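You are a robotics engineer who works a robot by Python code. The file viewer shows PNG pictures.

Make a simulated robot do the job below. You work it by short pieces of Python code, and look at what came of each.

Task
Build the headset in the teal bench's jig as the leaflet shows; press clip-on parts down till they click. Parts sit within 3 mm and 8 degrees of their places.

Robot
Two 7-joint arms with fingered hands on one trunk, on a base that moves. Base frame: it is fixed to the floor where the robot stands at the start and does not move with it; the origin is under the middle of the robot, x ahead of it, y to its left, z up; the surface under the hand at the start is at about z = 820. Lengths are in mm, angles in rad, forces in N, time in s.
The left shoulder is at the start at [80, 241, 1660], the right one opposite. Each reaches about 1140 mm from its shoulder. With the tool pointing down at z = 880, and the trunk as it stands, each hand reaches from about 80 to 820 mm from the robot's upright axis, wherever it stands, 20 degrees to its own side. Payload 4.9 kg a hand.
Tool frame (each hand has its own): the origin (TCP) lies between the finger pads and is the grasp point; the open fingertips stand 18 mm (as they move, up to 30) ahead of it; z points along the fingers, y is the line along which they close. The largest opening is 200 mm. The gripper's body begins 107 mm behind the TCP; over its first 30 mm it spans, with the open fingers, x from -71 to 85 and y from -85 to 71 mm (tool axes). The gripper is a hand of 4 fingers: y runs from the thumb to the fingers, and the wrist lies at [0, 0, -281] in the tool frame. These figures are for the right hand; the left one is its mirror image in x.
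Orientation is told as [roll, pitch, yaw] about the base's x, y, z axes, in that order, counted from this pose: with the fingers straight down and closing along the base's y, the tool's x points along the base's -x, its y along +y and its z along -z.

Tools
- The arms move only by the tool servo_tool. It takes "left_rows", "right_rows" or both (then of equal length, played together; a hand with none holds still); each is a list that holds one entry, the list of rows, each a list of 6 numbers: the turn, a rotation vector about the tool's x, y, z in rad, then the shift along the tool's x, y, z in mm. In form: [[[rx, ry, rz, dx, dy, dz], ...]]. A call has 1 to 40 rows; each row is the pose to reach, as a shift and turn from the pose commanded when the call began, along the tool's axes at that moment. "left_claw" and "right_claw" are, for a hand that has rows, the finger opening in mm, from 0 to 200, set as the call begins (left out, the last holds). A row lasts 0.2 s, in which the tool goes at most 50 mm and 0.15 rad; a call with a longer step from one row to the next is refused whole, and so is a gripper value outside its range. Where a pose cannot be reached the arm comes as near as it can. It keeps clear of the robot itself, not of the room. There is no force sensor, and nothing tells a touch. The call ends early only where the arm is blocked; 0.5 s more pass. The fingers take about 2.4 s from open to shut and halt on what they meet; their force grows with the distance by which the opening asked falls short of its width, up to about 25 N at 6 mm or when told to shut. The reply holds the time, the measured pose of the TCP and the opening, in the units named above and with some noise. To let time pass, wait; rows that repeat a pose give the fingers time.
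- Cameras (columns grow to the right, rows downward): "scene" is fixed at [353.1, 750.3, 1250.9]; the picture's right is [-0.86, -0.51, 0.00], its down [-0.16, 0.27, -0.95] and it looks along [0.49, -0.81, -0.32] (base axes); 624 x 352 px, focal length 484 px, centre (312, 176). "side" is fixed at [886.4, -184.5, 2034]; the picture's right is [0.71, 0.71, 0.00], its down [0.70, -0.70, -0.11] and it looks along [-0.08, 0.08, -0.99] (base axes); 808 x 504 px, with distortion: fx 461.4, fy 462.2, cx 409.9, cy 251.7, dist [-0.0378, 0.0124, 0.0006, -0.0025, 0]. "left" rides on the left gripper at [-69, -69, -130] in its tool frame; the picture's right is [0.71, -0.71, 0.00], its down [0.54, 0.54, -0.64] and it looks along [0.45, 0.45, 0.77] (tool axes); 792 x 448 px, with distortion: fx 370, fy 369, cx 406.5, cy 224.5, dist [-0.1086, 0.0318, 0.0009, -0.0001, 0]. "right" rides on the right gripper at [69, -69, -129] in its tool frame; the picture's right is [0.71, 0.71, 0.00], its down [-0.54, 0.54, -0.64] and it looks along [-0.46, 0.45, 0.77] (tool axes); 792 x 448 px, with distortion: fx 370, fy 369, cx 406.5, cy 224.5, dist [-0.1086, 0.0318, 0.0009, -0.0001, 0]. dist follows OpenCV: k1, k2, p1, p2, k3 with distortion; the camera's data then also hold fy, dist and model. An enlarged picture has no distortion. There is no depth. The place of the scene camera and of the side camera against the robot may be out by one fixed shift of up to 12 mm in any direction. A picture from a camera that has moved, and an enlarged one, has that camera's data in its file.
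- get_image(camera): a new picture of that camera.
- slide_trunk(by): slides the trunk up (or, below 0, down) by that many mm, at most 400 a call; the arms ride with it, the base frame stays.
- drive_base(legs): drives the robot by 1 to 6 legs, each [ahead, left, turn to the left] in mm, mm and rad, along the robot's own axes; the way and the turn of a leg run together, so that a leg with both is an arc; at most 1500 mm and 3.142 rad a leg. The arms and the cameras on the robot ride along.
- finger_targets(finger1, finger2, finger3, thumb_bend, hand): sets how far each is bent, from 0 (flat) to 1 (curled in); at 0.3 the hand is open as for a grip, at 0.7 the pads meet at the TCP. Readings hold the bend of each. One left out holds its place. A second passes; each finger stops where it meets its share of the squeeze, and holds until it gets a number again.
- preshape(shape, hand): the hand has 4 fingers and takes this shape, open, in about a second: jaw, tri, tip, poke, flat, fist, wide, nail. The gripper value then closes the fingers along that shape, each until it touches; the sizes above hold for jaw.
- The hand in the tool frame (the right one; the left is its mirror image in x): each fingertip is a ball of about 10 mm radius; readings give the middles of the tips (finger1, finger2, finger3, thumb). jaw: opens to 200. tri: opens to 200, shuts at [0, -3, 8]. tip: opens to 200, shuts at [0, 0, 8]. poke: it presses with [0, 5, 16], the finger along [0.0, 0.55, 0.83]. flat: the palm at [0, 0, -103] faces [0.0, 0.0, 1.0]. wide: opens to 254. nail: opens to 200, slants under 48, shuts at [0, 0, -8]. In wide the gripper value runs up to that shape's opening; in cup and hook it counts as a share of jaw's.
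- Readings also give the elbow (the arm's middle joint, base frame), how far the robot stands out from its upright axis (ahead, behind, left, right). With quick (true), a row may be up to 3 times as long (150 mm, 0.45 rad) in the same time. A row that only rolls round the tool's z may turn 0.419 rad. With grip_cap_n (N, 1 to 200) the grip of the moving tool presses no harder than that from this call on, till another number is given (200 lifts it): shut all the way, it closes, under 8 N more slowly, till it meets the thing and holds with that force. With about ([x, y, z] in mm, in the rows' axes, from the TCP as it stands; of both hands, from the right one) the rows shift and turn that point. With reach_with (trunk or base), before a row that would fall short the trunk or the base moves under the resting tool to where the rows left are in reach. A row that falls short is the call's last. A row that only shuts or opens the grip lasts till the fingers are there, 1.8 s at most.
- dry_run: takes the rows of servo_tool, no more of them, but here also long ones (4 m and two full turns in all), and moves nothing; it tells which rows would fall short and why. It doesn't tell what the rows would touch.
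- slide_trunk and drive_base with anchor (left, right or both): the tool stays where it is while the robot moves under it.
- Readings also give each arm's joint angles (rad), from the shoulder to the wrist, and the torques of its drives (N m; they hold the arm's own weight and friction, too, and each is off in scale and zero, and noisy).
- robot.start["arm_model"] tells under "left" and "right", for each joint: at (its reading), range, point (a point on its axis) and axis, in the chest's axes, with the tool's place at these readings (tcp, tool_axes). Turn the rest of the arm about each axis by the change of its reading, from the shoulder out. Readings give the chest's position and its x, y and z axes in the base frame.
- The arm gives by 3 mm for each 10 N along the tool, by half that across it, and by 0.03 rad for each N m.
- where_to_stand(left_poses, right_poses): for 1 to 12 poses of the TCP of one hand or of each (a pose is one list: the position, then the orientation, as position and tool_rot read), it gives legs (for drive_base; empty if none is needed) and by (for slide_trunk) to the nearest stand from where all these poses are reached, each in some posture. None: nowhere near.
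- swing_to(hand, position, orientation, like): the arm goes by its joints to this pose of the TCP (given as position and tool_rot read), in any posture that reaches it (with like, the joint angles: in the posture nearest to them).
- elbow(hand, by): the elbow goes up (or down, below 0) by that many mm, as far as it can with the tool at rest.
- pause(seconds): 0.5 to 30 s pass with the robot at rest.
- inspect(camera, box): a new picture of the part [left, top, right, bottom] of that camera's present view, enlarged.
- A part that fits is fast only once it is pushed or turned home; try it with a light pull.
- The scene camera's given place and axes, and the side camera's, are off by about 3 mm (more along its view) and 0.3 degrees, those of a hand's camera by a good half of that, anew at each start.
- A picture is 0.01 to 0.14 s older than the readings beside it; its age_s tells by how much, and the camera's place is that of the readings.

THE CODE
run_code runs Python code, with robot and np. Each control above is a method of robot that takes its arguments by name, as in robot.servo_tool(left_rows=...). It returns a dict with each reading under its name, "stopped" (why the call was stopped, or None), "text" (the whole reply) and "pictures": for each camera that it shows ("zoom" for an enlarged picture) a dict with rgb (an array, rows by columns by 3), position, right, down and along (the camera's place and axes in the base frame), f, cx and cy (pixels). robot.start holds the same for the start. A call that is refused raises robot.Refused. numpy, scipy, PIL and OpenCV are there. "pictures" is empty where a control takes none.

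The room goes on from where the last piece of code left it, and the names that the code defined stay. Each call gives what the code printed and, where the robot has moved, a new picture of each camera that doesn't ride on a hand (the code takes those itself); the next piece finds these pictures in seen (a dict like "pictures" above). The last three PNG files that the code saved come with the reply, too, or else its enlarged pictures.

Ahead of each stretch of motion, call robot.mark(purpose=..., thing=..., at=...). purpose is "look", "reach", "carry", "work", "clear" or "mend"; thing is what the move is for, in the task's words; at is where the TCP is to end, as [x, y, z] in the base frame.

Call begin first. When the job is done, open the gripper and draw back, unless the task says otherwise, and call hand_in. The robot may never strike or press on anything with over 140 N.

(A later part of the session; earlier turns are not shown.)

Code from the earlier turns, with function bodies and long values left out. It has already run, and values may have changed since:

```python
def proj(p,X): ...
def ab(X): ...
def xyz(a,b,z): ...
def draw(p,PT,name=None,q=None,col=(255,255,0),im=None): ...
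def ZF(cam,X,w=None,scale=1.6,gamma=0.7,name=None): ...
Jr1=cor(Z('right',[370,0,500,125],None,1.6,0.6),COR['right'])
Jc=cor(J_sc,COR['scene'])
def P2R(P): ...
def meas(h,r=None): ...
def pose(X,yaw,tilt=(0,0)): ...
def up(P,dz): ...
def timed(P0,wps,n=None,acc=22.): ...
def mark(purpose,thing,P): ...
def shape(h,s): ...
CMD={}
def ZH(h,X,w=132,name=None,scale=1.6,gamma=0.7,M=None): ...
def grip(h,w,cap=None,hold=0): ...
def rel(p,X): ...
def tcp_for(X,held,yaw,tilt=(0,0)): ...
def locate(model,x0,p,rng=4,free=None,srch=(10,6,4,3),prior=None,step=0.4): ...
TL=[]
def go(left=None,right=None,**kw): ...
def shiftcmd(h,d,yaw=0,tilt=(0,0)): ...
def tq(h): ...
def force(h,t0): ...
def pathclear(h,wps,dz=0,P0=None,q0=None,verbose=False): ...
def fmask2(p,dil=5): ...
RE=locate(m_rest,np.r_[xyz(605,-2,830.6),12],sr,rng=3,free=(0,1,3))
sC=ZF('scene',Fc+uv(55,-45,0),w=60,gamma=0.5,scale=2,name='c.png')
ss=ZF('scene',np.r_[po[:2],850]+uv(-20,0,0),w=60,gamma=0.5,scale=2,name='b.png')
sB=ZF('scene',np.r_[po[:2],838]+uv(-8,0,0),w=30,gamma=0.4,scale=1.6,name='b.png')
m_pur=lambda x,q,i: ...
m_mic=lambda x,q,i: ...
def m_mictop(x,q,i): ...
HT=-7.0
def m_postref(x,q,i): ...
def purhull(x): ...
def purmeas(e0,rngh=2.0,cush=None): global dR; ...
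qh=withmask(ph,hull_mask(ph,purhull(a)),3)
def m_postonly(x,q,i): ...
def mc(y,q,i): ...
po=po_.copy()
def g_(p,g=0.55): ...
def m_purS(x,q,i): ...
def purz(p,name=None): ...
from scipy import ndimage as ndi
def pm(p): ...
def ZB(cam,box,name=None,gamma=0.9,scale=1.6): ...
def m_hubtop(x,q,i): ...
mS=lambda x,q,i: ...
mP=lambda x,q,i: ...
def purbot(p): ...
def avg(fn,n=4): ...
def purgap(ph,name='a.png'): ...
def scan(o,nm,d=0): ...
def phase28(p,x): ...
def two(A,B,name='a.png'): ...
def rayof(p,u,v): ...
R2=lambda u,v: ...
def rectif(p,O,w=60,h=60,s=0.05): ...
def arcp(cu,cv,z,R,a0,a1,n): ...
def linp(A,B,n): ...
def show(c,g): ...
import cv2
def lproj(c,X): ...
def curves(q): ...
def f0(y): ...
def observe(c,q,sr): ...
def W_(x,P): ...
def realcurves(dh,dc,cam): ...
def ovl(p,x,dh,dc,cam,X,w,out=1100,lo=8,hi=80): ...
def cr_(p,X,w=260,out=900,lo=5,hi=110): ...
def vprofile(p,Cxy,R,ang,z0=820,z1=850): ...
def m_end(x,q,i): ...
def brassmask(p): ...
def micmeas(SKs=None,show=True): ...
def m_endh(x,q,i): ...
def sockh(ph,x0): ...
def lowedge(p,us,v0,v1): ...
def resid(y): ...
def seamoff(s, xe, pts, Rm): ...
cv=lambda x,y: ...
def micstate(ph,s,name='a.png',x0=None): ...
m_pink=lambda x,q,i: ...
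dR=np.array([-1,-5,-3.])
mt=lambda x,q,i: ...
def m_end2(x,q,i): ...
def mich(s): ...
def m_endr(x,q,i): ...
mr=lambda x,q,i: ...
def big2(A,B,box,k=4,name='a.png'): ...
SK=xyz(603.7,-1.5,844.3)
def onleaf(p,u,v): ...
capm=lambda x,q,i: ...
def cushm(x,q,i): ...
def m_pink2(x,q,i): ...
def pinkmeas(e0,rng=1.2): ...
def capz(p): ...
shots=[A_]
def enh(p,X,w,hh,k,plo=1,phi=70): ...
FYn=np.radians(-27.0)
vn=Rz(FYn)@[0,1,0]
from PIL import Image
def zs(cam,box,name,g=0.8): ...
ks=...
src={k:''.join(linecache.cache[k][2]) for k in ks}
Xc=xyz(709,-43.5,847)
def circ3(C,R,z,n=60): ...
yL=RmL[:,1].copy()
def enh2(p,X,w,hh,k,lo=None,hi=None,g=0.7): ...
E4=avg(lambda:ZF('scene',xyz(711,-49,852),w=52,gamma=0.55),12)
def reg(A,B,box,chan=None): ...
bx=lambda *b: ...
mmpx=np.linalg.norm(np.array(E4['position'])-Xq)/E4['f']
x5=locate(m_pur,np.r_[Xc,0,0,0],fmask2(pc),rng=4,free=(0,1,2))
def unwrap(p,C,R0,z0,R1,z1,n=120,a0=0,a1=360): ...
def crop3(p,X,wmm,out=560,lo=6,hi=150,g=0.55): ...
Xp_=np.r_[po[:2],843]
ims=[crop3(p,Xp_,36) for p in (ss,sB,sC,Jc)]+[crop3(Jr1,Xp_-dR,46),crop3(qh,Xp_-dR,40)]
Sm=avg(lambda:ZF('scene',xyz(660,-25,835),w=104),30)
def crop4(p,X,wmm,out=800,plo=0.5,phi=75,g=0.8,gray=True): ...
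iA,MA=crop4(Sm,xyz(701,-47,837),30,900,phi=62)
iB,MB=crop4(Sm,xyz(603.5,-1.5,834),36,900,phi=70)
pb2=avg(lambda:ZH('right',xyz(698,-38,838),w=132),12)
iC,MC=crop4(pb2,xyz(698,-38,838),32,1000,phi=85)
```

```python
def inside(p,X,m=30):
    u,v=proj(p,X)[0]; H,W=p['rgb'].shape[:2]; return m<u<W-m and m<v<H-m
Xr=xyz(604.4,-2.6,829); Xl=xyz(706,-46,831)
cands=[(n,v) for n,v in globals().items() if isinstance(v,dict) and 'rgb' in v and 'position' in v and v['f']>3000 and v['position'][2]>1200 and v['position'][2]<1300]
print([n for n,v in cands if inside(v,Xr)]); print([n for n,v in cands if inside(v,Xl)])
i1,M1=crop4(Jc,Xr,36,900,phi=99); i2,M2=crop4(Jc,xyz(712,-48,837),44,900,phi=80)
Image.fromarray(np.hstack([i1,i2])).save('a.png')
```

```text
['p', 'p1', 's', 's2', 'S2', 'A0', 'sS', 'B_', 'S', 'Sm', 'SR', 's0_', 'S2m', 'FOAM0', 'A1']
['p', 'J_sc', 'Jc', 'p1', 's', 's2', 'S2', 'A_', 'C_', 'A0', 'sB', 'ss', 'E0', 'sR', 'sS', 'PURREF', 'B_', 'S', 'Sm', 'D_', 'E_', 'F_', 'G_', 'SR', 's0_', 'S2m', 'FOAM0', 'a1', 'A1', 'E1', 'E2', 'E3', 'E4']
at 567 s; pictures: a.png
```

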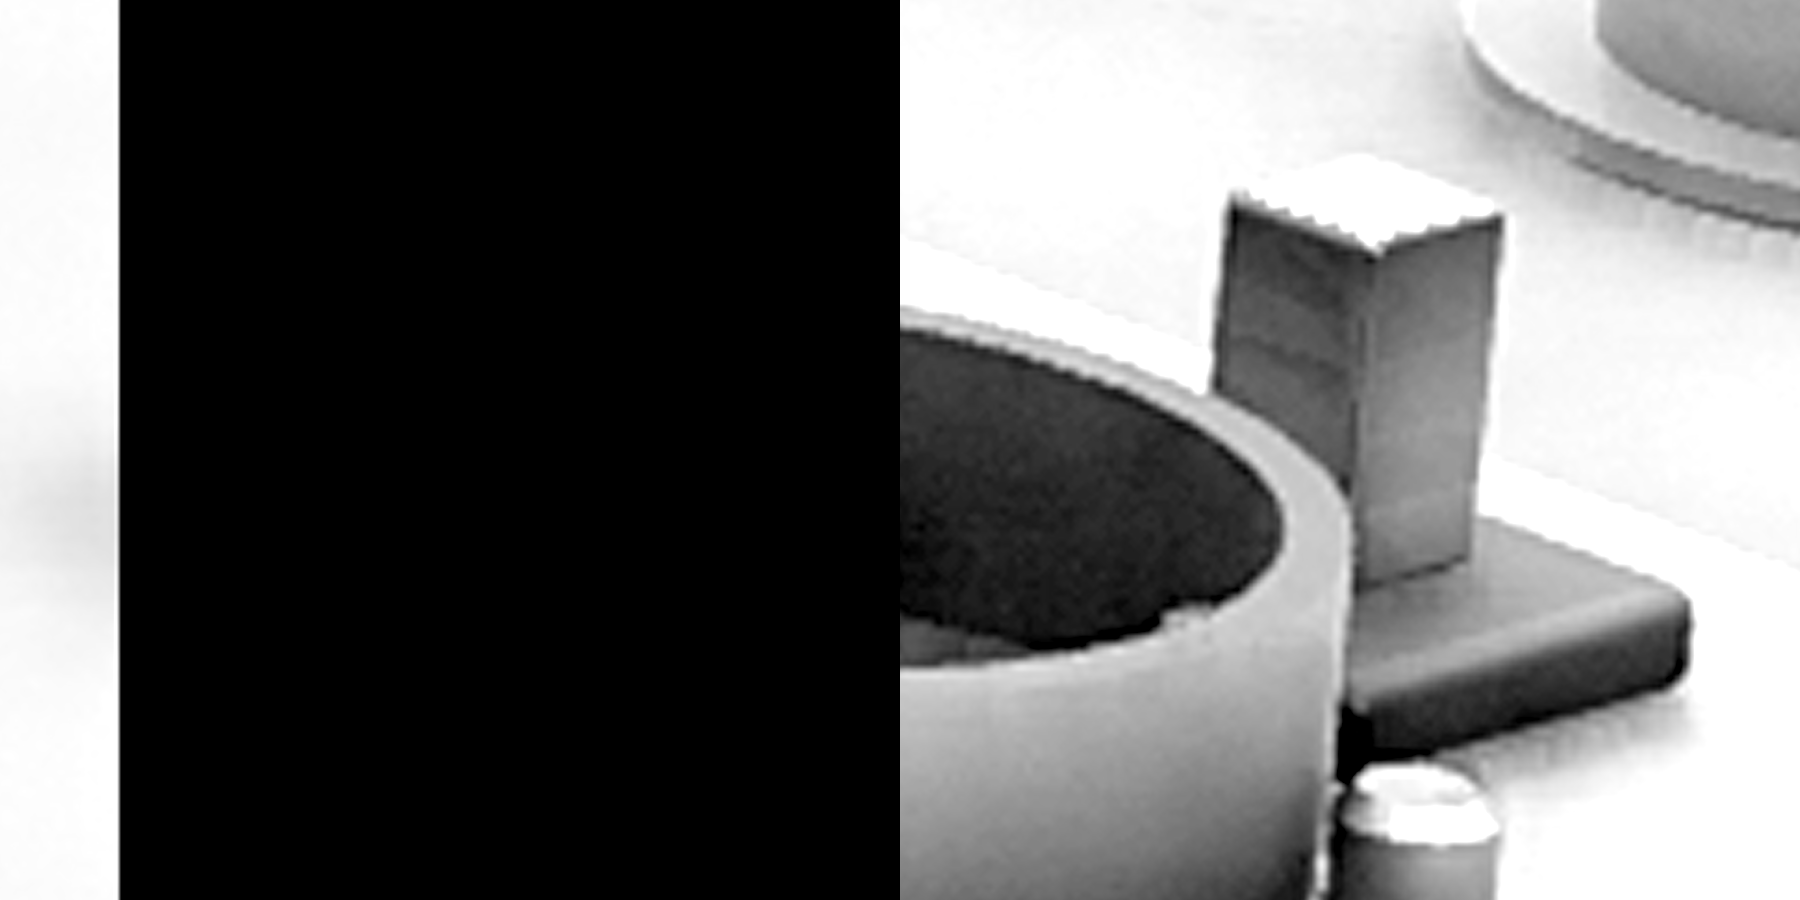

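```python
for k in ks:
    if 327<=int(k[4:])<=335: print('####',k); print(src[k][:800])
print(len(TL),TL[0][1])
for t in TL:
    if t[2][2]<-1 and np.linalg.norm(t[2][:2])<8: print(t[0][0],round(t[1],1),'dcmd',np.round(t[2][2],1),'read-true z %.1f'%t[4][2],end=' | ')
```

```text
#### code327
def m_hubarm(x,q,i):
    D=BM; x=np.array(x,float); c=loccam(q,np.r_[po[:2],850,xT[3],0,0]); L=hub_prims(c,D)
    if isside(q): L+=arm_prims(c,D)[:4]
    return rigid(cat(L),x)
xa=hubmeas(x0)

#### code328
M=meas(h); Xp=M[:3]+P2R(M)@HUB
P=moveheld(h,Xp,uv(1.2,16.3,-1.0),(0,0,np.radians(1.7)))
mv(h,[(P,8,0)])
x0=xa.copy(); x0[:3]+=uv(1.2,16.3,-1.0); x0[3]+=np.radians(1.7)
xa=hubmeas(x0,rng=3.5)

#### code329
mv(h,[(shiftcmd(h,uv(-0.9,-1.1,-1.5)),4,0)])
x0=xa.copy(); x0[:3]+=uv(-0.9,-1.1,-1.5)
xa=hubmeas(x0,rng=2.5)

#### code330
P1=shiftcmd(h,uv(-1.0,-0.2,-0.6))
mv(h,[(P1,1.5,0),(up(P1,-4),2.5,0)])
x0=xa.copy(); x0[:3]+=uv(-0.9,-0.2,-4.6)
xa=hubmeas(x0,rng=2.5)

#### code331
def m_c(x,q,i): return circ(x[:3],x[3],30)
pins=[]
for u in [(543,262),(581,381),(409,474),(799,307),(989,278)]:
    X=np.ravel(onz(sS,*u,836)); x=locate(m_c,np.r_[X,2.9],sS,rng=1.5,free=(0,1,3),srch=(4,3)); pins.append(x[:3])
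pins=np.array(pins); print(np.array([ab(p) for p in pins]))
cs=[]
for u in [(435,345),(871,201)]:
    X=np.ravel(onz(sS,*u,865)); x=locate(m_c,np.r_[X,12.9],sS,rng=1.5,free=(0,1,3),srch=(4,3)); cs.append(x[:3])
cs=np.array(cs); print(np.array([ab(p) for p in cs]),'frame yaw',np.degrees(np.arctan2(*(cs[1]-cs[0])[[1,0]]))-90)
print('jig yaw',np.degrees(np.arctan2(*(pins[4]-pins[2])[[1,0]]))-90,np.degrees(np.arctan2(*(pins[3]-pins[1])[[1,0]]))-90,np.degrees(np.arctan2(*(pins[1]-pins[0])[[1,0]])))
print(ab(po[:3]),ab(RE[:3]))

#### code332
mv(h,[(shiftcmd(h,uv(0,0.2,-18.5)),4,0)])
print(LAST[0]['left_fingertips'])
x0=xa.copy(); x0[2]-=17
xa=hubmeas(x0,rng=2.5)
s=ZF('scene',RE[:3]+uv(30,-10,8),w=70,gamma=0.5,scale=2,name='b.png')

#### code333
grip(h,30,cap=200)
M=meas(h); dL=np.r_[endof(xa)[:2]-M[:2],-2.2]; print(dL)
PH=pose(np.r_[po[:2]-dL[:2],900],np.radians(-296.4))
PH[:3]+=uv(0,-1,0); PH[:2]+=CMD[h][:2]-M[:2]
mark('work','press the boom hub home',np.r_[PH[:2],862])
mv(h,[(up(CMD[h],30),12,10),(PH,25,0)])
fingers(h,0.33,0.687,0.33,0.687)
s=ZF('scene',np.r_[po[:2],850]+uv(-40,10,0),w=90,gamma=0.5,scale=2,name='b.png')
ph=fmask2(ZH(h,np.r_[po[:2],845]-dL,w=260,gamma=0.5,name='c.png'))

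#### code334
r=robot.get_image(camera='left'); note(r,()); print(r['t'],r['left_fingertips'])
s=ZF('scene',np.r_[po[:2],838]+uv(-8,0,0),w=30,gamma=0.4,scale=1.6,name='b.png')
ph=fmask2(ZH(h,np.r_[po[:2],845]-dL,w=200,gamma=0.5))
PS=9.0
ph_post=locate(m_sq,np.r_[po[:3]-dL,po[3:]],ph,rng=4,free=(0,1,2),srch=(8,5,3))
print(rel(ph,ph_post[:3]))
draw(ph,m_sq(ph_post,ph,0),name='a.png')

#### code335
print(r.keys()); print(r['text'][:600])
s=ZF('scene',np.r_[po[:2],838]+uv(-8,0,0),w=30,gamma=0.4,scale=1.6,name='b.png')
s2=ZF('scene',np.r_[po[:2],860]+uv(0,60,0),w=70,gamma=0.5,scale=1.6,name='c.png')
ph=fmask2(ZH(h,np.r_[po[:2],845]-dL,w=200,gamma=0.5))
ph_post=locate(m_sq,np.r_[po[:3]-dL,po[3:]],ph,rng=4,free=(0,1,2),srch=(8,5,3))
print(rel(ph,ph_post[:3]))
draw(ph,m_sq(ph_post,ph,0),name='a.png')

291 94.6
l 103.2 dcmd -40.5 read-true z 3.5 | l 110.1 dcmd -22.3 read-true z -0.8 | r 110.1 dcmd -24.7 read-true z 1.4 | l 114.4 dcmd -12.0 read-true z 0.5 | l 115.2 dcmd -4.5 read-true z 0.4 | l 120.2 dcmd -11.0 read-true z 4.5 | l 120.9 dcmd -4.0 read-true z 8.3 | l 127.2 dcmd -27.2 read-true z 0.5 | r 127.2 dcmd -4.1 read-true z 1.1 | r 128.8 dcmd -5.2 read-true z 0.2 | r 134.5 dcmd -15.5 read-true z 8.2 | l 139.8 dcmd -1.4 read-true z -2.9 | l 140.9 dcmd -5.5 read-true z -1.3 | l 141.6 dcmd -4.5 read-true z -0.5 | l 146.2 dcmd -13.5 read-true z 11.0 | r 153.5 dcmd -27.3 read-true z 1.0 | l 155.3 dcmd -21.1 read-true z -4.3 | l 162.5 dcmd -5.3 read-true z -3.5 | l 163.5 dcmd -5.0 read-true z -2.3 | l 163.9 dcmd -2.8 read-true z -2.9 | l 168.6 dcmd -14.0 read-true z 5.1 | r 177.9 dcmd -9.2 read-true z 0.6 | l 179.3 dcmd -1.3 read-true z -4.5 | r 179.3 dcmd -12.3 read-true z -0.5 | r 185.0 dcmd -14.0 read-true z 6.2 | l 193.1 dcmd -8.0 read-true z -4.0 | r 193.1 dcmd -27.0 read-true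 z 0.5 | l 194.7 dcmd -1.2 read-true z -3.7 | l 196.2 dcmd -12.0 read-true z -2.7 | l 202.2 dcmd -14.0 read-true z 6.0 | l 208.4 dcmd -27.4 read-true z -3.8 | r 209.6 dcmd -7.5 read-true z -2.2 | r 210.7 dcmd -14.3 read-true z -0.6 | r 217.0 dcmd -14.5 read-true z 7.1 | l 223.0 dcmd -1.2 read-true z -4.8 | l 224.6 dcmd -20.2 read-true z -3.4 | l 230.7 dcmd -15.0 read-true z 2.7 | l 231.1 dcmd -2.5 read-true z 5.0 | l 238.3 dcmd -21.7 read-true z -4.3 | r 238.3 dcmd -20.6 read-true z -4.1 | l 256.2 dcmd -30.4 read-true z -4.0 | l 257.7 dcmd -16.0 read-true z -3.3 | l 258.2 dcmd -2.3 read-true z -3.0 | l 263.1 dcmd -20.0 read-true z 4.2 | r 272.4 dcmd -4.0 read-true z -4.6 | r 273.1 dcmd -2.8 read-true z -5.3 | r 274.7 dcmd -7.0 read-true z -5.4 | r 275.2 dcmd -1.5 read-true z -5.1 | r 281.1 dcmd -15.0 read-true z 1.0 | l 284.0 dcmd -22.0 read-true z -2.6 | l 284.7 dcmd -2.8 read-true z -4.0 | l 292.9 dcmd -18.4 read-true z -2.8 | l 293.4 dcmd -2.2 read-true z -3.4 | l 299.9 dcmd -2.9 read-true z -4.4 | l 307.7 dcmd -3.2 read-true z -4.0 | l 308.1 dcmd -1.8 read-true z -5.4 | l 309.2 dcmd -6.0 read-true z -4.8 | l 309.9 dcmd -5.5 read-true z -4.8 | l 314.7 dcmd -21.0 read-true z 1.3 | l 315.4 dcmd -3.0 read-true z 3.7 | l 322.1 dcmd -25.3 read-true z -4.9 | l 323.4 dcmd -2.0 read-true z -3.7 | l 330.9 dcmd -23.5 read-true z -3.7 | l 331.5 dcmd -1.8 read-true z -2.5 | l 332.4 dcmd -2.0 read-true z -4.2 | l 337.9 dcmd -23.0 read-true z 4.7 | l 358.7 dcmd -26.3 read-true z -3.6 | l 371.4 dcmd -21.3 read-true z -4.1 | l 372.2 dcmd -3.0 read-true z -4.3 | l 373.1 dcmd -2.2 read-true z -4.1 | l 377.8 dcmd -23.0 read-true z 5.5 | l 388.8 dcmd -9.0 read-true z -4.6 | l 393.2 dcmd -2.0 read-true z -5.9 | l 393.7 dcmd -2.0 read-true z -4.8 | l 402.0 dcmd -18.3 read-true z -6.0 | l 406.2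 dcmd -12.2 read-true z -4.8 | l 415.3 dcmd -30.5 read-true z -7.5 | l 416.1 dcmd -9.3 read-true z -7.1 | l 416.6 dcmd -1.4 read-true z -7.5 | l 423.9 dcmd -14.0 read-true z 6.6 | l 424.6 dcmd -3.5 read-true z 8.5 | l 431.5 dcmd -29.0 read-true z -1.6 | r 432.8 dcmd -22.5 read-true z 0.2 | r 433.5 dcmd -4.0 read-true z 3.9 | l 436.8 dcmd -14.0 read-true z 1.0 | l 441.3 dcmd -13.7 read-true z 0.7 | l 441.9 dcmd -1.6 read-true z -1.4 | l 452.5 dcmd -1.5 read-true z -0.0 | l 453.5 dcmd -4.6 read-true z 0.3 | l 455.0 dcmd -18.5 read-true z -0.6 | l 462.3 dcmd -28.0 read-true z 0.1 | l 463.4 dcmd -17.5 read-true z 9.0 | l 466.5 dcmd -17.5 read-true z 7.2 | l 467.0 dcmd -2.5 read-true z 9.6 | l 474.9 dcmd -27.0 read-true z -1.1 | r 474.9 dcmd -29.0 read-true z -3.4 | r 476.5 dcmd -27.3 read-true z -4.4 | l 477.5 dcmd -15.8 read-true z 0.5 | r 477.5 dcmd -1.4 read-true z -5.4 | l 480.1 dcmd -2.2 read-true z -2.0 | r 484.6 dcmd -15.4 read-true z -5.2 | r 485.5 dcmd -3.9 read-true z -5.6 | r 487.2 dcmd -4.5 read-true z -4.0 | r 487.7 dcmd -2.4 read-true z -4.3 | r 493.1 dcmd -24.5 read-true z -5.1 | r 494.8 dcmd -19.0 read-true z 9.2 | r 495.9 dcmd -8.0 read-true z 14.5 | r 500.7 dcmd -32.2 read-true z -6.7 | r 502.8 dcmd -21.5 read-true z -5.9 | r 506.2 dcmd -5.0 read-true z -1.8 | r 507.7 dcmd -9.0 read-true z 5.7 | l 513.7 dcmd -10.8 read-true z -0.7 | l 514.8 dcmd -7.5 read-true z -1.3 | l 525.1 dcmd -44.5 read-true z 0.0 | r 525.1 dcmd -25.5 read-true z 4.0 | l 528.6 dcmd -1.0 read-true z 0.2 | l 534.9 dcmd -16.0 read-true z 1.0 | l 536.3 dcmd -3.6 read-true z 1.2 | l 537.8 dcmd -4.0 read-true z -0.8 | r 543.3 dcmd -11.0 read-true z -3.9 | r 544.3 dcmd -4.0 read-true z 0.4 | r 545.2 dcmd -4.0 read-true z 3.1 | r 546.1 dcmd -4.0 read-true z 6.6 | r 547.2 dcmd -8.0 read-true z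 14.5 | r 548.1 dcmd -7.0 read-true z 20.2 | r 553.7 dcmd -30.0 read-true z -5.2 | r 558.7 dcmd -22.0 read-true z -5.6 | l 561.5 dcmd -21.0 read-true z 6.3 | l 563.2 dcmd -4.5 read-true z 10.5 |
at 567 s; pictures: none, as the robot has not moved
```

```python
pc=avg(lambda:ZH('right',Xc+[0,0,4],w=132,scale=1.6),24)
x5=locate(m_pur,np.r_[x5[:3],0,0,0],fmask2(pc),rng=2,free=(0,1,2)); print(ab(x5[:3]))
def edgeprof(p,C,R,z,a0,a1,dr=0.5,ch=None,step=0.25):
    G=p['rgb'].astype(float).mean(2) if ch is None else ch(p)
    t=np.arange(a0,a1,step); tt=np.radians(t)+FYn; rr=np.arange(-dr,dr+1e-6,0.01)
    X=np.stack([C[0]+(R+rr[:,None])*np.cos(tt),C[1]+(R+rr[:,None])*np.sin(tt),np.full((len(rr),len(t)),C[2]+z)],-1).reshape(-1,3); U=proj(p,X)
    V=ndi.map_coordinates(G,[U[:,1],U[:,0]],order=3).reshape(len(rr),-1)
    D=np.abs(ndi.gaussian_filter1d(V,4,axis=0,order=1)); D[:8]=0; D[-8:]=0
    k=D.argmax(0); out=[]
    for j,kk in enumerate(k):
        s=slice(max(kk-10,0),kk+11); w=np.clip(D[s,j]-0.4*D[kk,j],0,None); out.append((w*rr[s]).sum()/w.sum())
    return t,np.array(out)
def perio(t,e):
    e=e-np.polyval(np.polyfit(t,e,6),t); res=[]
    for N in range(16,101):
        c=(e*np.exp(-1j*N*np.radians(t))).mean()*2; res.append((abs(c),N,(-np.degrees(np.angle(c))/N)%(360/N)))
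    return e,res
t1,e1=edgeprof(pc,x5,10.4,10.9,30,255); e1,r1=perio(t1,e1); print('lid',[(round(a,4),N,round(ph_,2)) for a,N,ph_ in sorted(r1)[::-1][:4]])
t2,e2=edgeprof(pc,x5,11.9,0,102,205); e2,r2=perio(t2,e2); print('skirt',[(round(a,4),N,round(ph_,2)) for a,N,ph_ in sorted(r2)[::-1][:8]])
im=np.full((600,1400,3),255,np.uint8)
for t,e,y0 in ((t1,e1,150),(t2,e2,420)):
    pts=np.c_[(t-30)*6,y0-e*2000].astype(np.int32); cv2.polylines(im,[pts],False,(0,0,0),1)
for a in range(30,260,10): cv2.putText(im,str(a),((a-30)*6,590),0,0.45,(200,0,0))
Image.fromarray(im).save('a.png')
```

```text
fit n=59 med=0.73 px inl=0.75
[708.93 -42.32 846.7 ]
lid [(np.float64(0.0262), 28, np.float64(7.16)), (np.float64(0.0135), 29, np.float64(11.87)), (np.float64(0.0115), 27, np.float64(2.26)), (np.float64(0.007), 56, np.float64(0.68))]
skirt [(np.float64(0.0191), 36, np.float64(7.29)), (np.float64(0.0173), 37, np.float64(1.51)), (np.float64(0.0164), 35, np.float64(3.13)), (np.float64(0.0119), 38, np.float64(5.53)), (np.float64(0.0104), 34, np.float64(9.32)), (np.float64(0.0054), 72, np.float64(2.03)), (np.float64(0.005), 39, np.float64(0.18)), (np.float64(0.0048), 71, np.float64(4.98))]
at 567 s; pictures: a.png
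```

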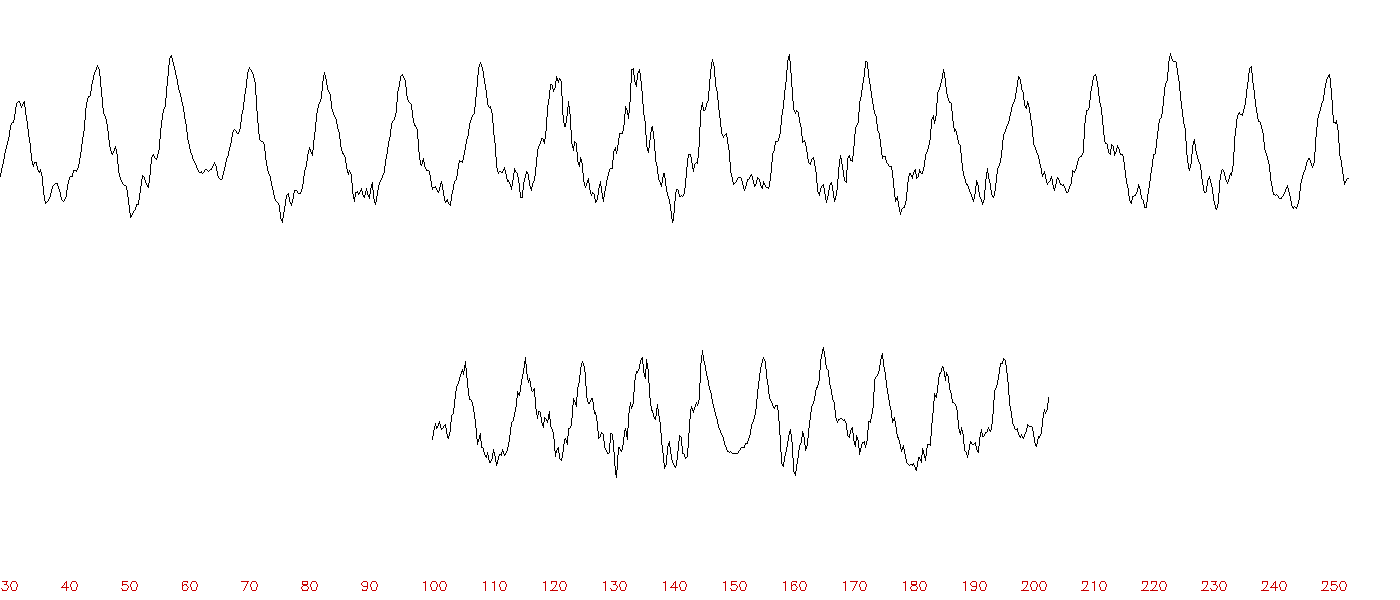

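```python
h='right'
ph=ZH(h,Xc+[0,0,6],w=200)
x=locate(m_pur,np.r_[x5[:3],0,0,0],fmask2(ph),rng=3,free=(0,1)); e=rel(ph,x[:3]); print(e)
Rm=P2R(meas(h))
P=shiftcmd(h,Rm@np.array([0,np.clip(e[1]+0.8,-1,1),2.6]))
mark('work','purple cap (press home)',up(P,-9))
r=go(right=[(P,2,0)],rc=0,grip_cap_n=25,hold=4)
print(r['right_fingertips'])
G0=avg(lambda:ZF('scene',xyz(711,-49,852),w=52,gamma=0.55),3); print('capz',capz(G0))
t0=tq(h); ZP0=CMD[h].copy()
r=go(right=[(up(CMD[h],-8),2.5,0)],hold=1)
print(force(h,t0),r['right_fingertips'])
G1=avg(lambda:ZF('scene',xyz(711,-49,852),w=52,gamma=0.55),3); print('capz',capz(G1))
two(G0,G1)
ph=ZH(h,Xc+[0,0,6],w=200,name='b.png',gamma=0.55)
```

```text
fit n=61 med=0.59 px inl=0.80
[0.17 0.95 3.9 ]
t568.5 right abz [709.88 -42.74 847.8 ] yaw -100.1 err [-0.85  3.3  -1.3 ] [-2.  6. -2.] w 19.5 q [ 0.01 -0.19 -0.26  1.88 -0.05 -1.7  -0.2 ] chest z 1566.2
   fk-true [-7.68  2.9  -2.13]  read-true [-3.51  2.38 -5.77]
[[128.6, 0.5, 0.5], [-1.6, 20.0, -8.8], [-128.2, 0.2, 1.3], [0.0, -16.9, -9.0]]
capz 844.4
t570.0 right abz [709.7  -42.16 846.4 ] yaw -100.0 err [-0.75  3.9   5.3 ] [-6.  2.  0.] w 21.2 q [ 0.01 -0.19 -0.26  1.87 -0.05 -1.69 -0.2 ] chest z 1565.3
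   fk-true [-8.57  4.27  1.63]  read-true [-3.69  2.96  0.83]
(np.float64(-15.03207143245173), array([  3.96,  -1.69, -17.85])) [[126.1, -0.4, 2.0], [-1.0, 19.2, -9.7], [-116.1, 0.1, 6.1], [0.5, -17.0, -9.9]]
capz 843.05
at 570 s; pictures: scene, side, a.png, b.png
```

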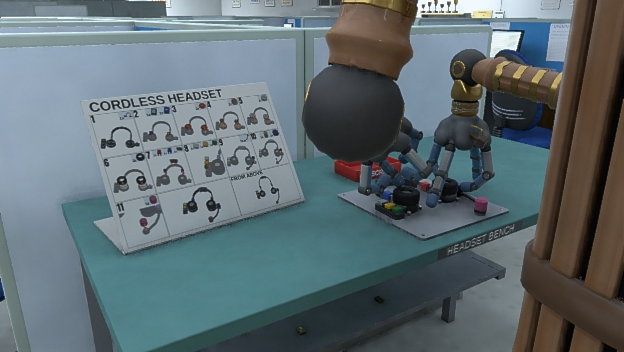

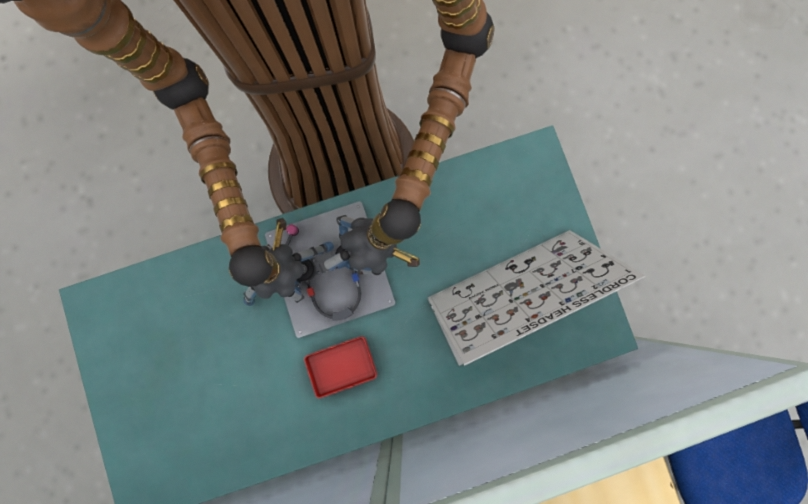

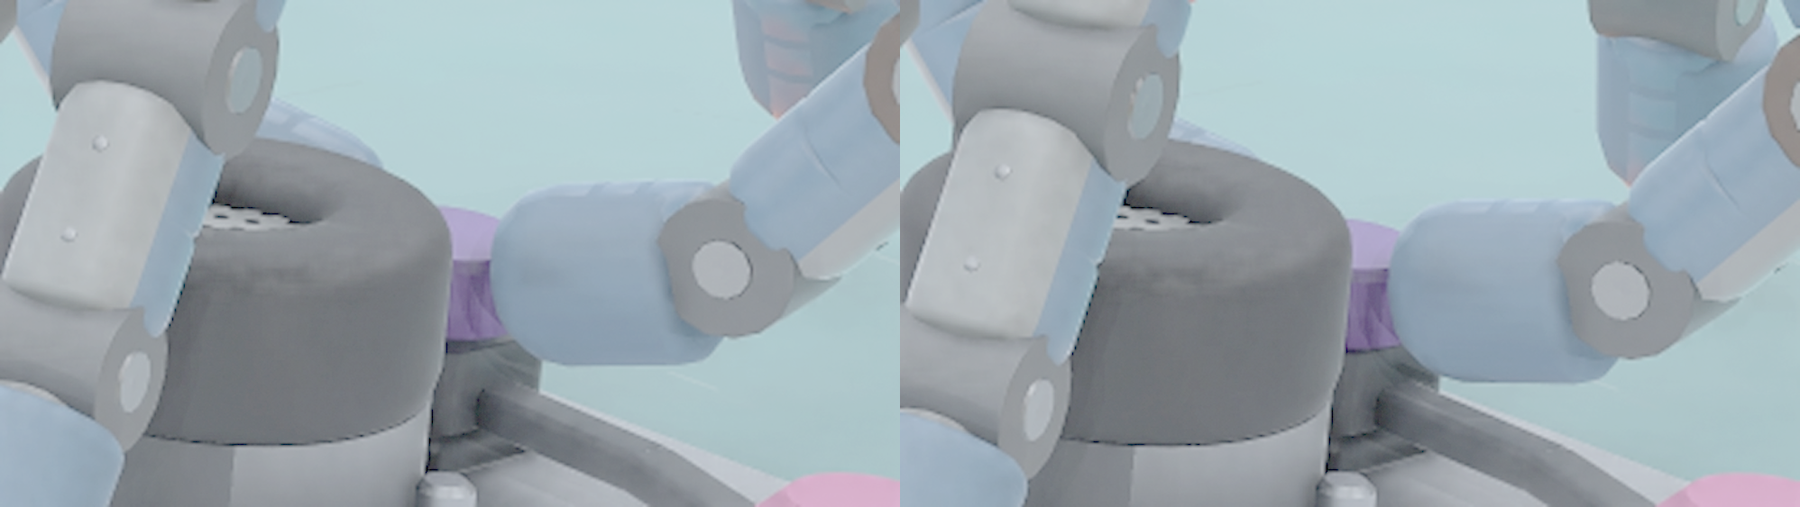

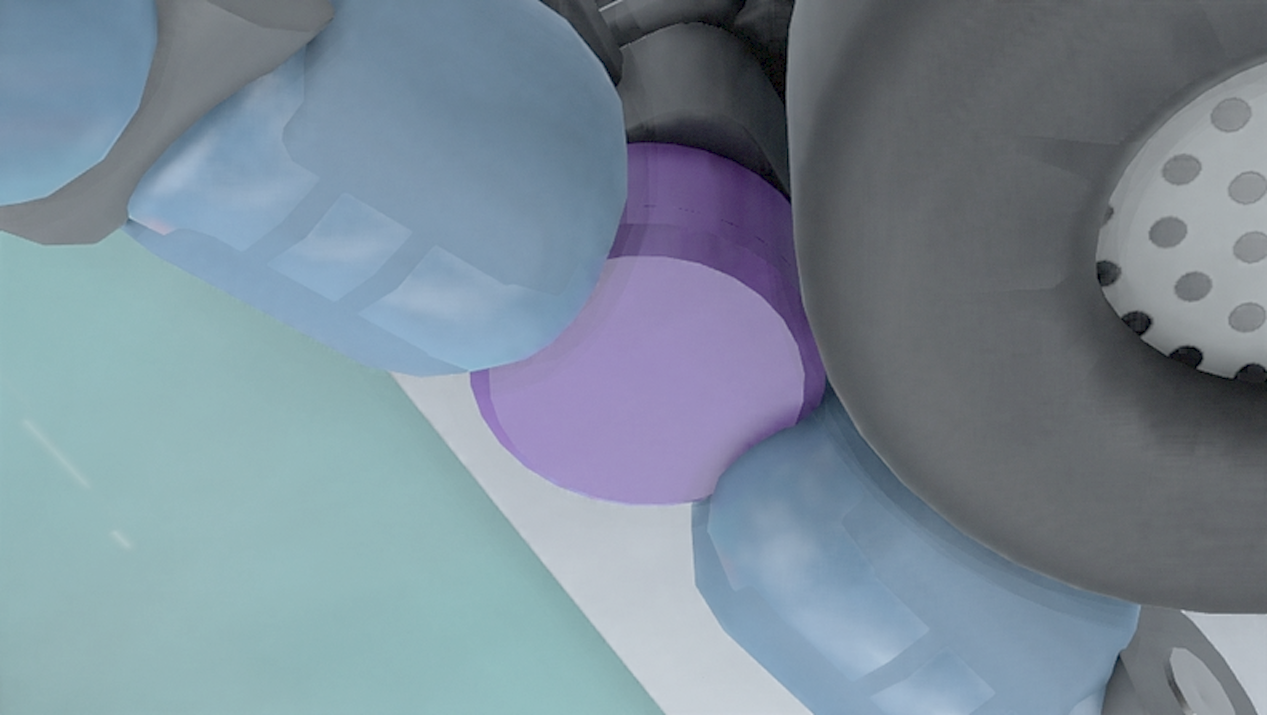

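```python
h='right'
mark('clear','purple cap',up(CMD[h],55))
r=go(right=[(up(ZP0,-1.6),3.5,0)])
print(force(h,t0),r['right_fingertips'])
G2=avg(lambda:ZF('scene',xyz(711,-49,852),w=52,gamma=0.55),2); print('capz',capz(G2))
grip(h,36,cap=200)
G3=avg(lambda:ZF('scene',xyz(711,-49,852),w=52,gamma=0.55),8); print('capz',capz(G3))
for nm,b,ch in (('cap',bx(458,200,545,355),pm),('boom arm',bx(470,385,640,480),None),('cushion',bx(260,140,440,240),None),('seam',bx(230,410,425,470),None)):
    print(nm,np.round(reg(E4,G3,b,ch)*mmpx,2))
Image.fromarray(np.hstack([enh2(p,xyz(706,-49,846),170,210,4.5,8,170,0.55) for p in (E4,G3)])).save('a.png')
ph=ZH(h,Xc+[0,0,6],w=200,name='b.png',gamma=0.55)
```

```text
t570.9 right abz [709.16 -43.32 846.  ] yaw -99.9 err [-1.75  3.1  -1.5 ] [-2.  5.  2.] w 19.5 q [ 0.01 -0.19 -0.26  1.88 -0.05 -1.7  -0.2 ] chest z 1564.1
   fk-true [-7.85  3.51 -4.39]  read-true [-4.23  1.8  -5.97]
(np.float64(-1.3519513643063994), array([-1.53, -1.82, -0.95])) [[126.1, -0.4, 2.0], [0.6, 19.2, -9.5], [-116.1, 0.1, 6.1], [0.3, -17.2, -8.9]]
capz 843.0
t572.4 right abz [708.4  -44.25 846.3 ] yaw -100.0 err [-2.85  2.6  -1.2 ] [-2.  5.  0.] w 37.5 q [ 0.01 -0.19 -0.26  1.88 -0.05 -1.7  -0.2 ] chest z 1564.3
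   fk-true [-8.75  2.35 -4.18]  read-true [-4.99  0.86 -5.67]
[[144.0, 0.2, -10.9], [0.4, 28.4, -7.4], [-140.5, 0.1, -8.8], [0.2, -27.4, -7.9]]
capz 843.35
cap [-0.04  1.19]
boom arm [-0.04  0.01]
cushion [-0.04  0.  ]
seam [ 0. -0.]
at 572 s; pictures: scene, side, a.png, b.png
```

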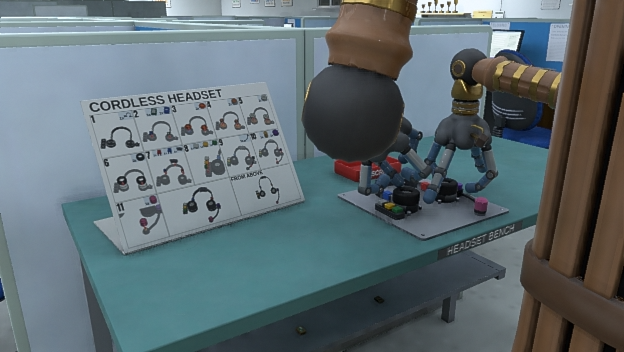

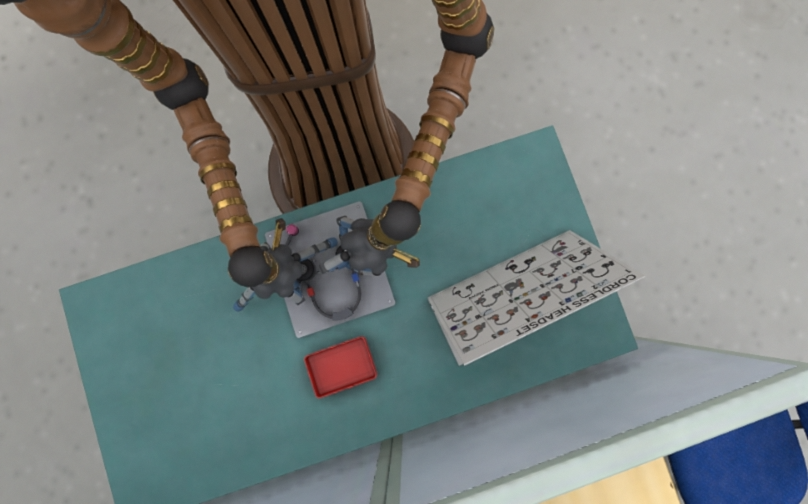

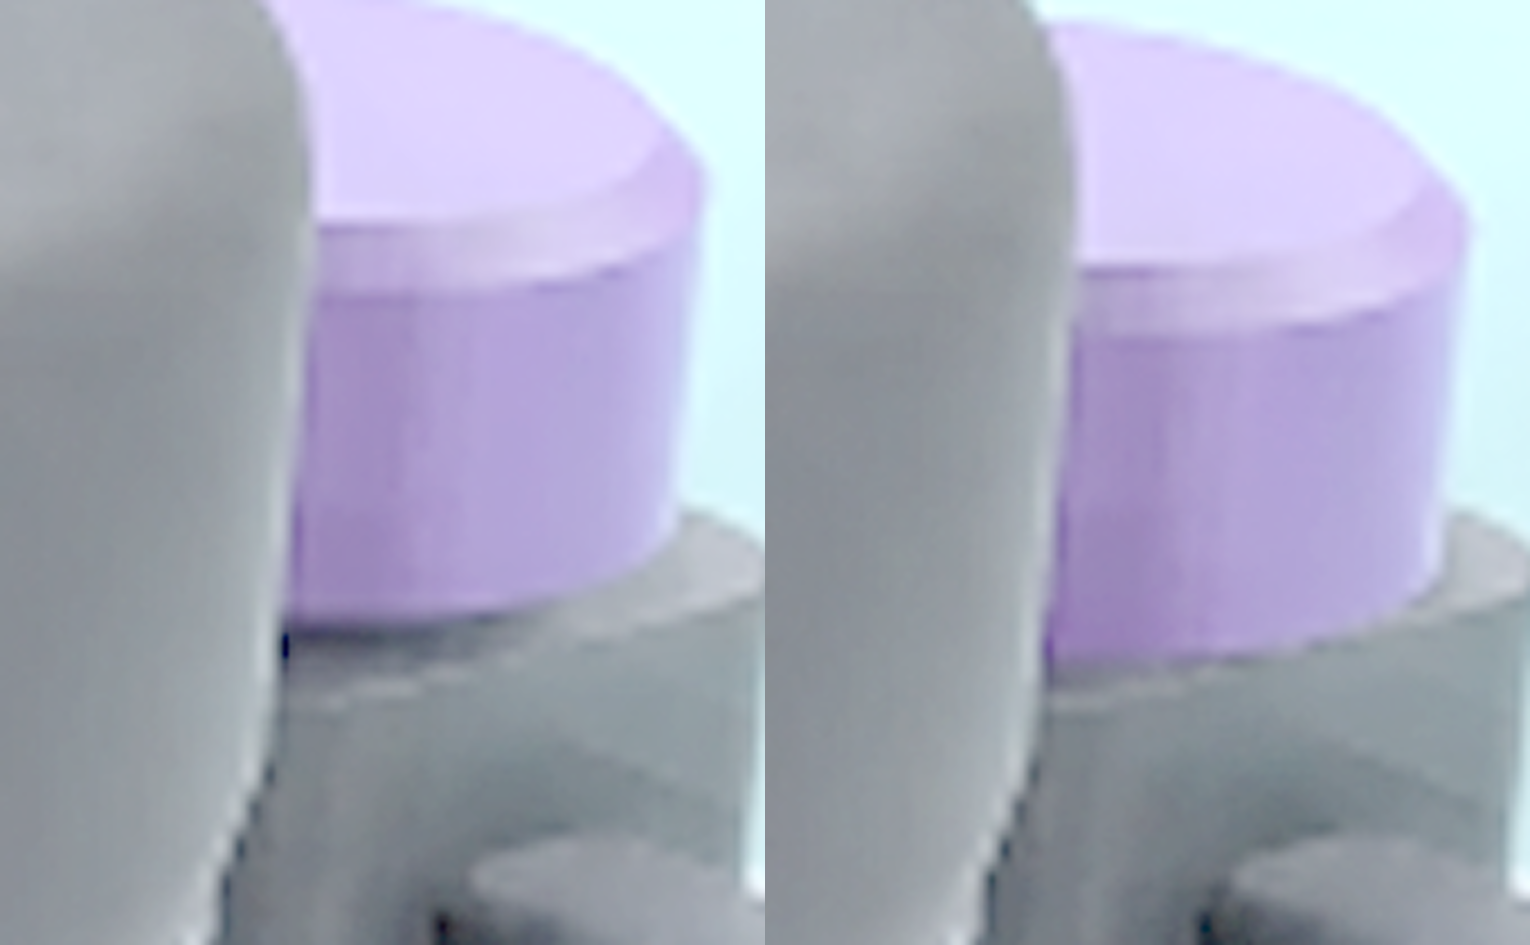

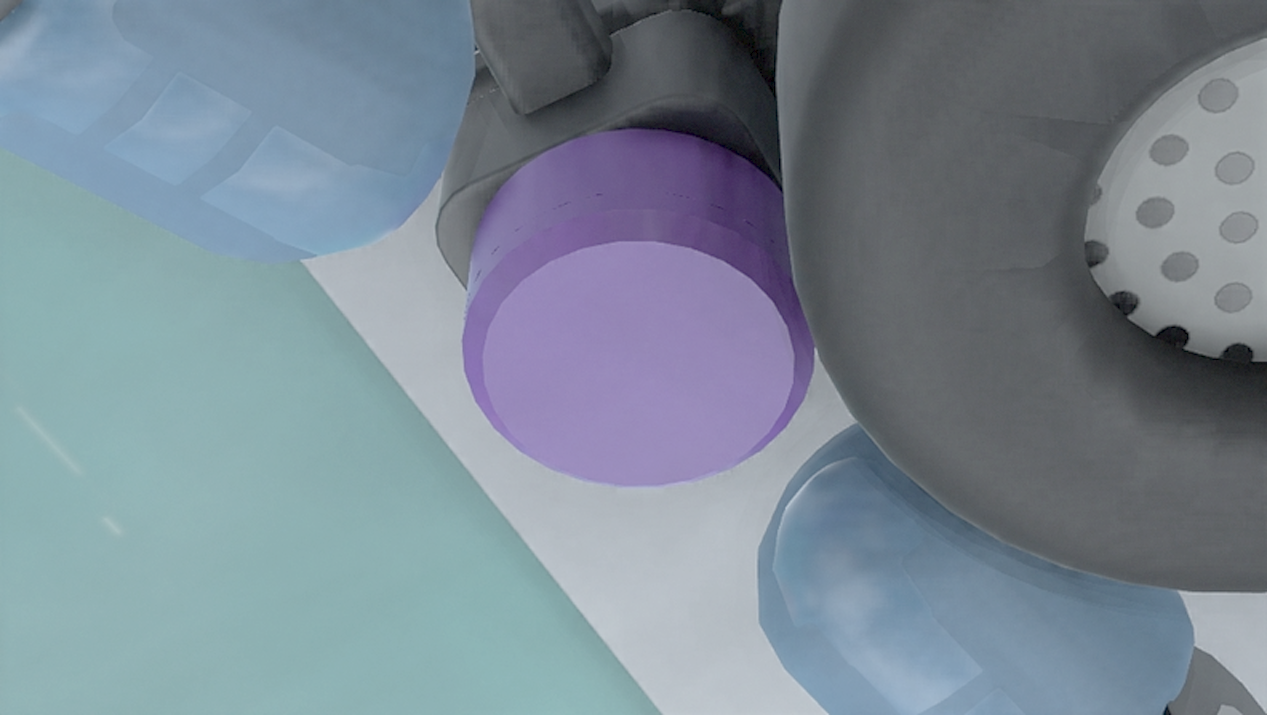

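```python
U1=shiftcmd('left',np.array([0,0,13.0])+2.2*yL)
U2=up(U1,30)+np.r_[22*vn,0,0,0]
WL=pose(xyz(630,285,960),np.radians(-285))
wl=[(U1,6,2),(U2,20,14),(WL,40,0)]
Pr=CMD['right'].copy(); Pr[2]=904
Ll=timed(CMD['left'],wl); print(len(Ll)); 
for P in Ll: print(ab(P[:3]).round(),end=' ')
pathclear('left',wl)
for k in ks:
    if 'def _go(' in src[k] or ('def go(' in src[k] and int(k[4:])<60): i_=src[k].index('def go(') if 'def go(' in src[k] else 0; print(k,src[k][i_:i_+1200]); break
for k in ks:
    if 'def m_pink2(' in src[k] and int(k[4:])<439: i_=src[k].index('def m_pink2('); print(k,src[k][i_:i_+600])
```

```text
10
[735. 124. 883.] [734. 124. 889.] [734. 130. 900.] [734. 142. 915.] [719. 166. 927.] [698. 194. 935.] [677. 223. 943.] [655. 251. 950.] [638. 275. 957.] [630. 285. 960.] 10 rows {'fore': 257, 'wrist': 248, 'neck': 200, 'hand': 127, 'cam': 124, 'wall_hand': 416, 'wall_cam': 408, '-err': -0.0} q [-1.09 -0.59  0.52  2.37  0.29 -1.83 -2.06]
(left=None, right=None, lc=None, rc=None, dry=False, hold=0, **kw)
code24 def go(left=None,right=None,lc=None,rc=None,dry=False,hold=0,**kw):
    W={h:w for h,w in (('left',left),('right',right)) if w is not None}
    L={h:(timed(CMD[h],w) if len(w) else CMD[h][None]) for h,w in W.items()}; n=max(len(l) for l in L.values())
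    sy=kw.pop('stretch',True)
    for h in L:
        if len(L[h])<n: L[h]=timed(CMD[h],W[h],n) if (sy and len(W[h])) else np.r_[L[h],np.repeat(L[h][-1:],n-len(L[h]),0)]
        if hold: L[h]=np.r_[L[h],np.repeat(L[h][-1:],hold,0)]
    a={h+'_rows':torows(CMD[h],L[h]) for h in L}
    if dry:
        r=robot.dry_run(**a); print(n,'rows;',r['text']); return L
    if lc is not None: a['left_claw']=float(lc)
    if rc is not None: a['right_claw']=float(rc)
    r=robot.servo_tool(**a,**kw)
    for h in L: CMD[h]=L[h][-1].copy()
    note(r,list(L)); return r
for h i
code418 def m_pink2(x,q,i):
    a,d=relfit(m_pink2,x0,fmask2(p
at 572 s; pictures: none, as the robot has not moved
```

```python
wr=[(up(CMD['right'],4),1.2,1),(Pr,16,0)]
Lr=timed(CMD['right'],wr); print([round(p[2]) for p in Lr])
mark('clear','purple cap and frame',Pr)
r=go(left=wl,right=wr,stretch=False)
print(r['stopped'])
Xf=SK+[0,0,17.2]   # foam top, world
Xfh=Xf+xyz(-2.3,6.7,2.3)-xyz(0,0,0)
HF=tcp_for(Xfh+[0,0,14],np.array([0,-1.0,20.5]),np.radians(-112))
mark('reach','pink foam',HF)
shape('right','poke')
G4=avg(lambda:ZF('scene',xyz(711,-49,852),w=52,gamma=0.55),2); print('capz',capz(G4),ab(HF[:3]))
p1=ZF('scene',xyz(670,10,860),w=130,name='a.png')
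```

```text
[849, 850, 852, 864, 879, 894, 904]
t574.8 left abz [630.03 285.07 958.6 ] yaw -285.1 err [ 0.06  0.05 -1.4 ] [-4. -4. -2.] w 0.0 q [-1.1  -0.62  0.5   2.38  0.29 -1.81 -2.03] chest z 1566.0
t574.8 right abz [710.91 -42.79 902.6 ] yaw -100.0 err [ 0.05  2.8  -1.4 ] [-2.  5.  0.] w 37.5 q [ 0.   -0.18 -0.27  2.   -0.05 -1.83 -0.2 ] chest z 1566.0
   fk-true [-1.5  -1.15  0.17]  read-true [ 3.76 -1.83 -1.99]
   fk-true [-7.88  2.76 -2.62]  read-true [-2.48  2.33 -5.87]
None
t576.4 right abz [710.82 -42.61 902.2 ] yaw -100.0 err [ 0.05  3.   -1.8 ] [-2.  5.  0.] w 0.3 q [ 0.   -0.18 -0.27  2.   -0.05 -1.83 -0.2 ] chest z 1566.0
[[32.3, -0.1, -33.6], [0.2, 31.6, -35.1], [-31.4, -0.2, -36.8], [-0.7, 1.8, 6.4]] [0.75, 0.75, 0.76, 0.83]
capz 843.35 [602.4    5.28 898.3 ]
at 576 s; pictures: scene, side, a.png
```

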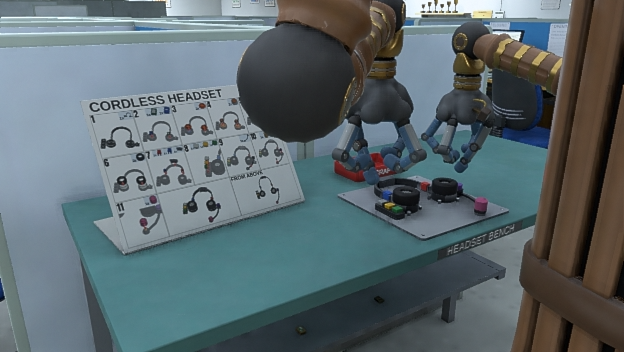

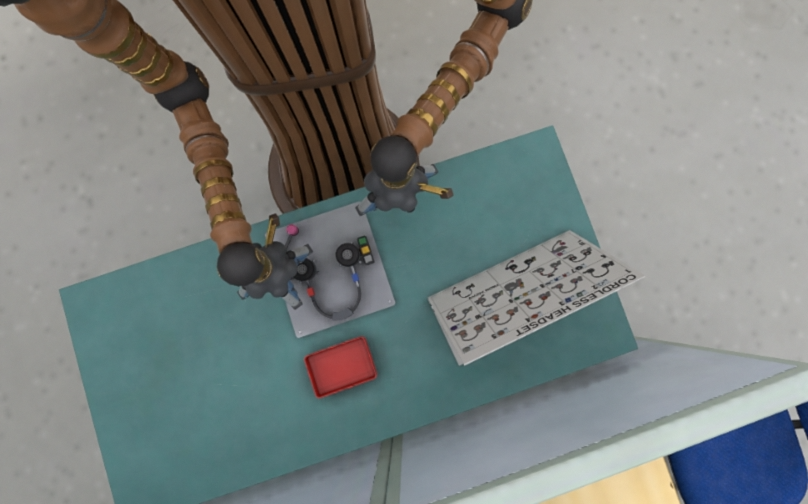

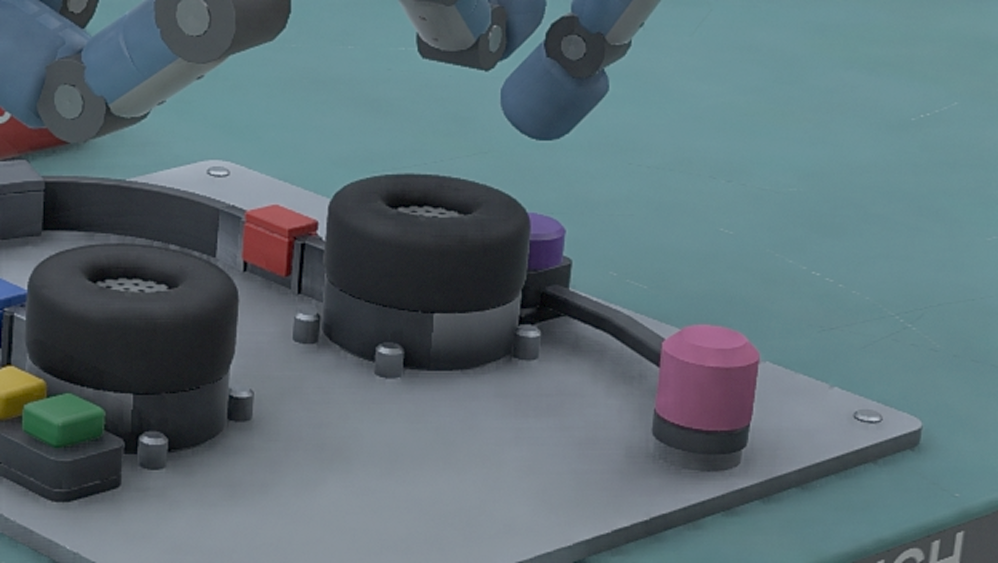

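```python
h='right'
off=CMD[h][:3]-meas(h)[:3]
P=HF.copy(); P[:3]+=off
r=go(right=[(P,35,0)],grip_cap_n=200)
print(r['stopped'],r['right_fingertips'])
ph=avg(lambda:ZH(h,Xfh-[0,0,8],w=220),3)
xf=locate(m_pink2,np.r_[Xfh-[0,0,23],0,0,0],fmask2(ph),rng=6,free=(0,1)); print(ab(xf[:3]),rel(ph,xf[:3]+[0,0,23]))
xf3=locate(m_pink2,xf,fmask2(ph),rng=2,free=(0,1,2)); print(ab(xf3[:3]),rel(ph,xf3[:3]+[0,0,23]))
draw(ph,m_pink2(xf3,ph,0),'b.png')
F0s=avg(lambda:ZF('scene',SK+[0,0,14],w=60,gamma=0.55),6); Image.fromarray(g_(F0s)).save('a.png')
```

```text
t577.8 right abz [602.34   6.11 900.5 ] yaw -112.1 err [0.36 3.77 0.4 ] [-2. -4. -1.] w 0.3 q [ 0.02 -0.44 -0.38  2.17 -0.16 -1.75  0.05] chest z 1566.7
   fk-true [-6.47  4.26 -1.14]  read-true [-2.63  3.34 -4.07]
None [[34.2, 0.2, -38.8], [0.1, 34.6, -38.1], [-34.1, -0.1, -39.6], [-0.2, 0.4, 8.1]]
  fit n=83 med=0.37 px inl=0.99
[601.95   4.93 840.8 ] [-1.15 -0.62 36.7 ]
  fit n=83 med=0.33 px inl=0.98
[602.     4.88 840.65] [-1.2  -0.57 36.85]
at 578 s; pictures: scene, side, b.png, a.png
```

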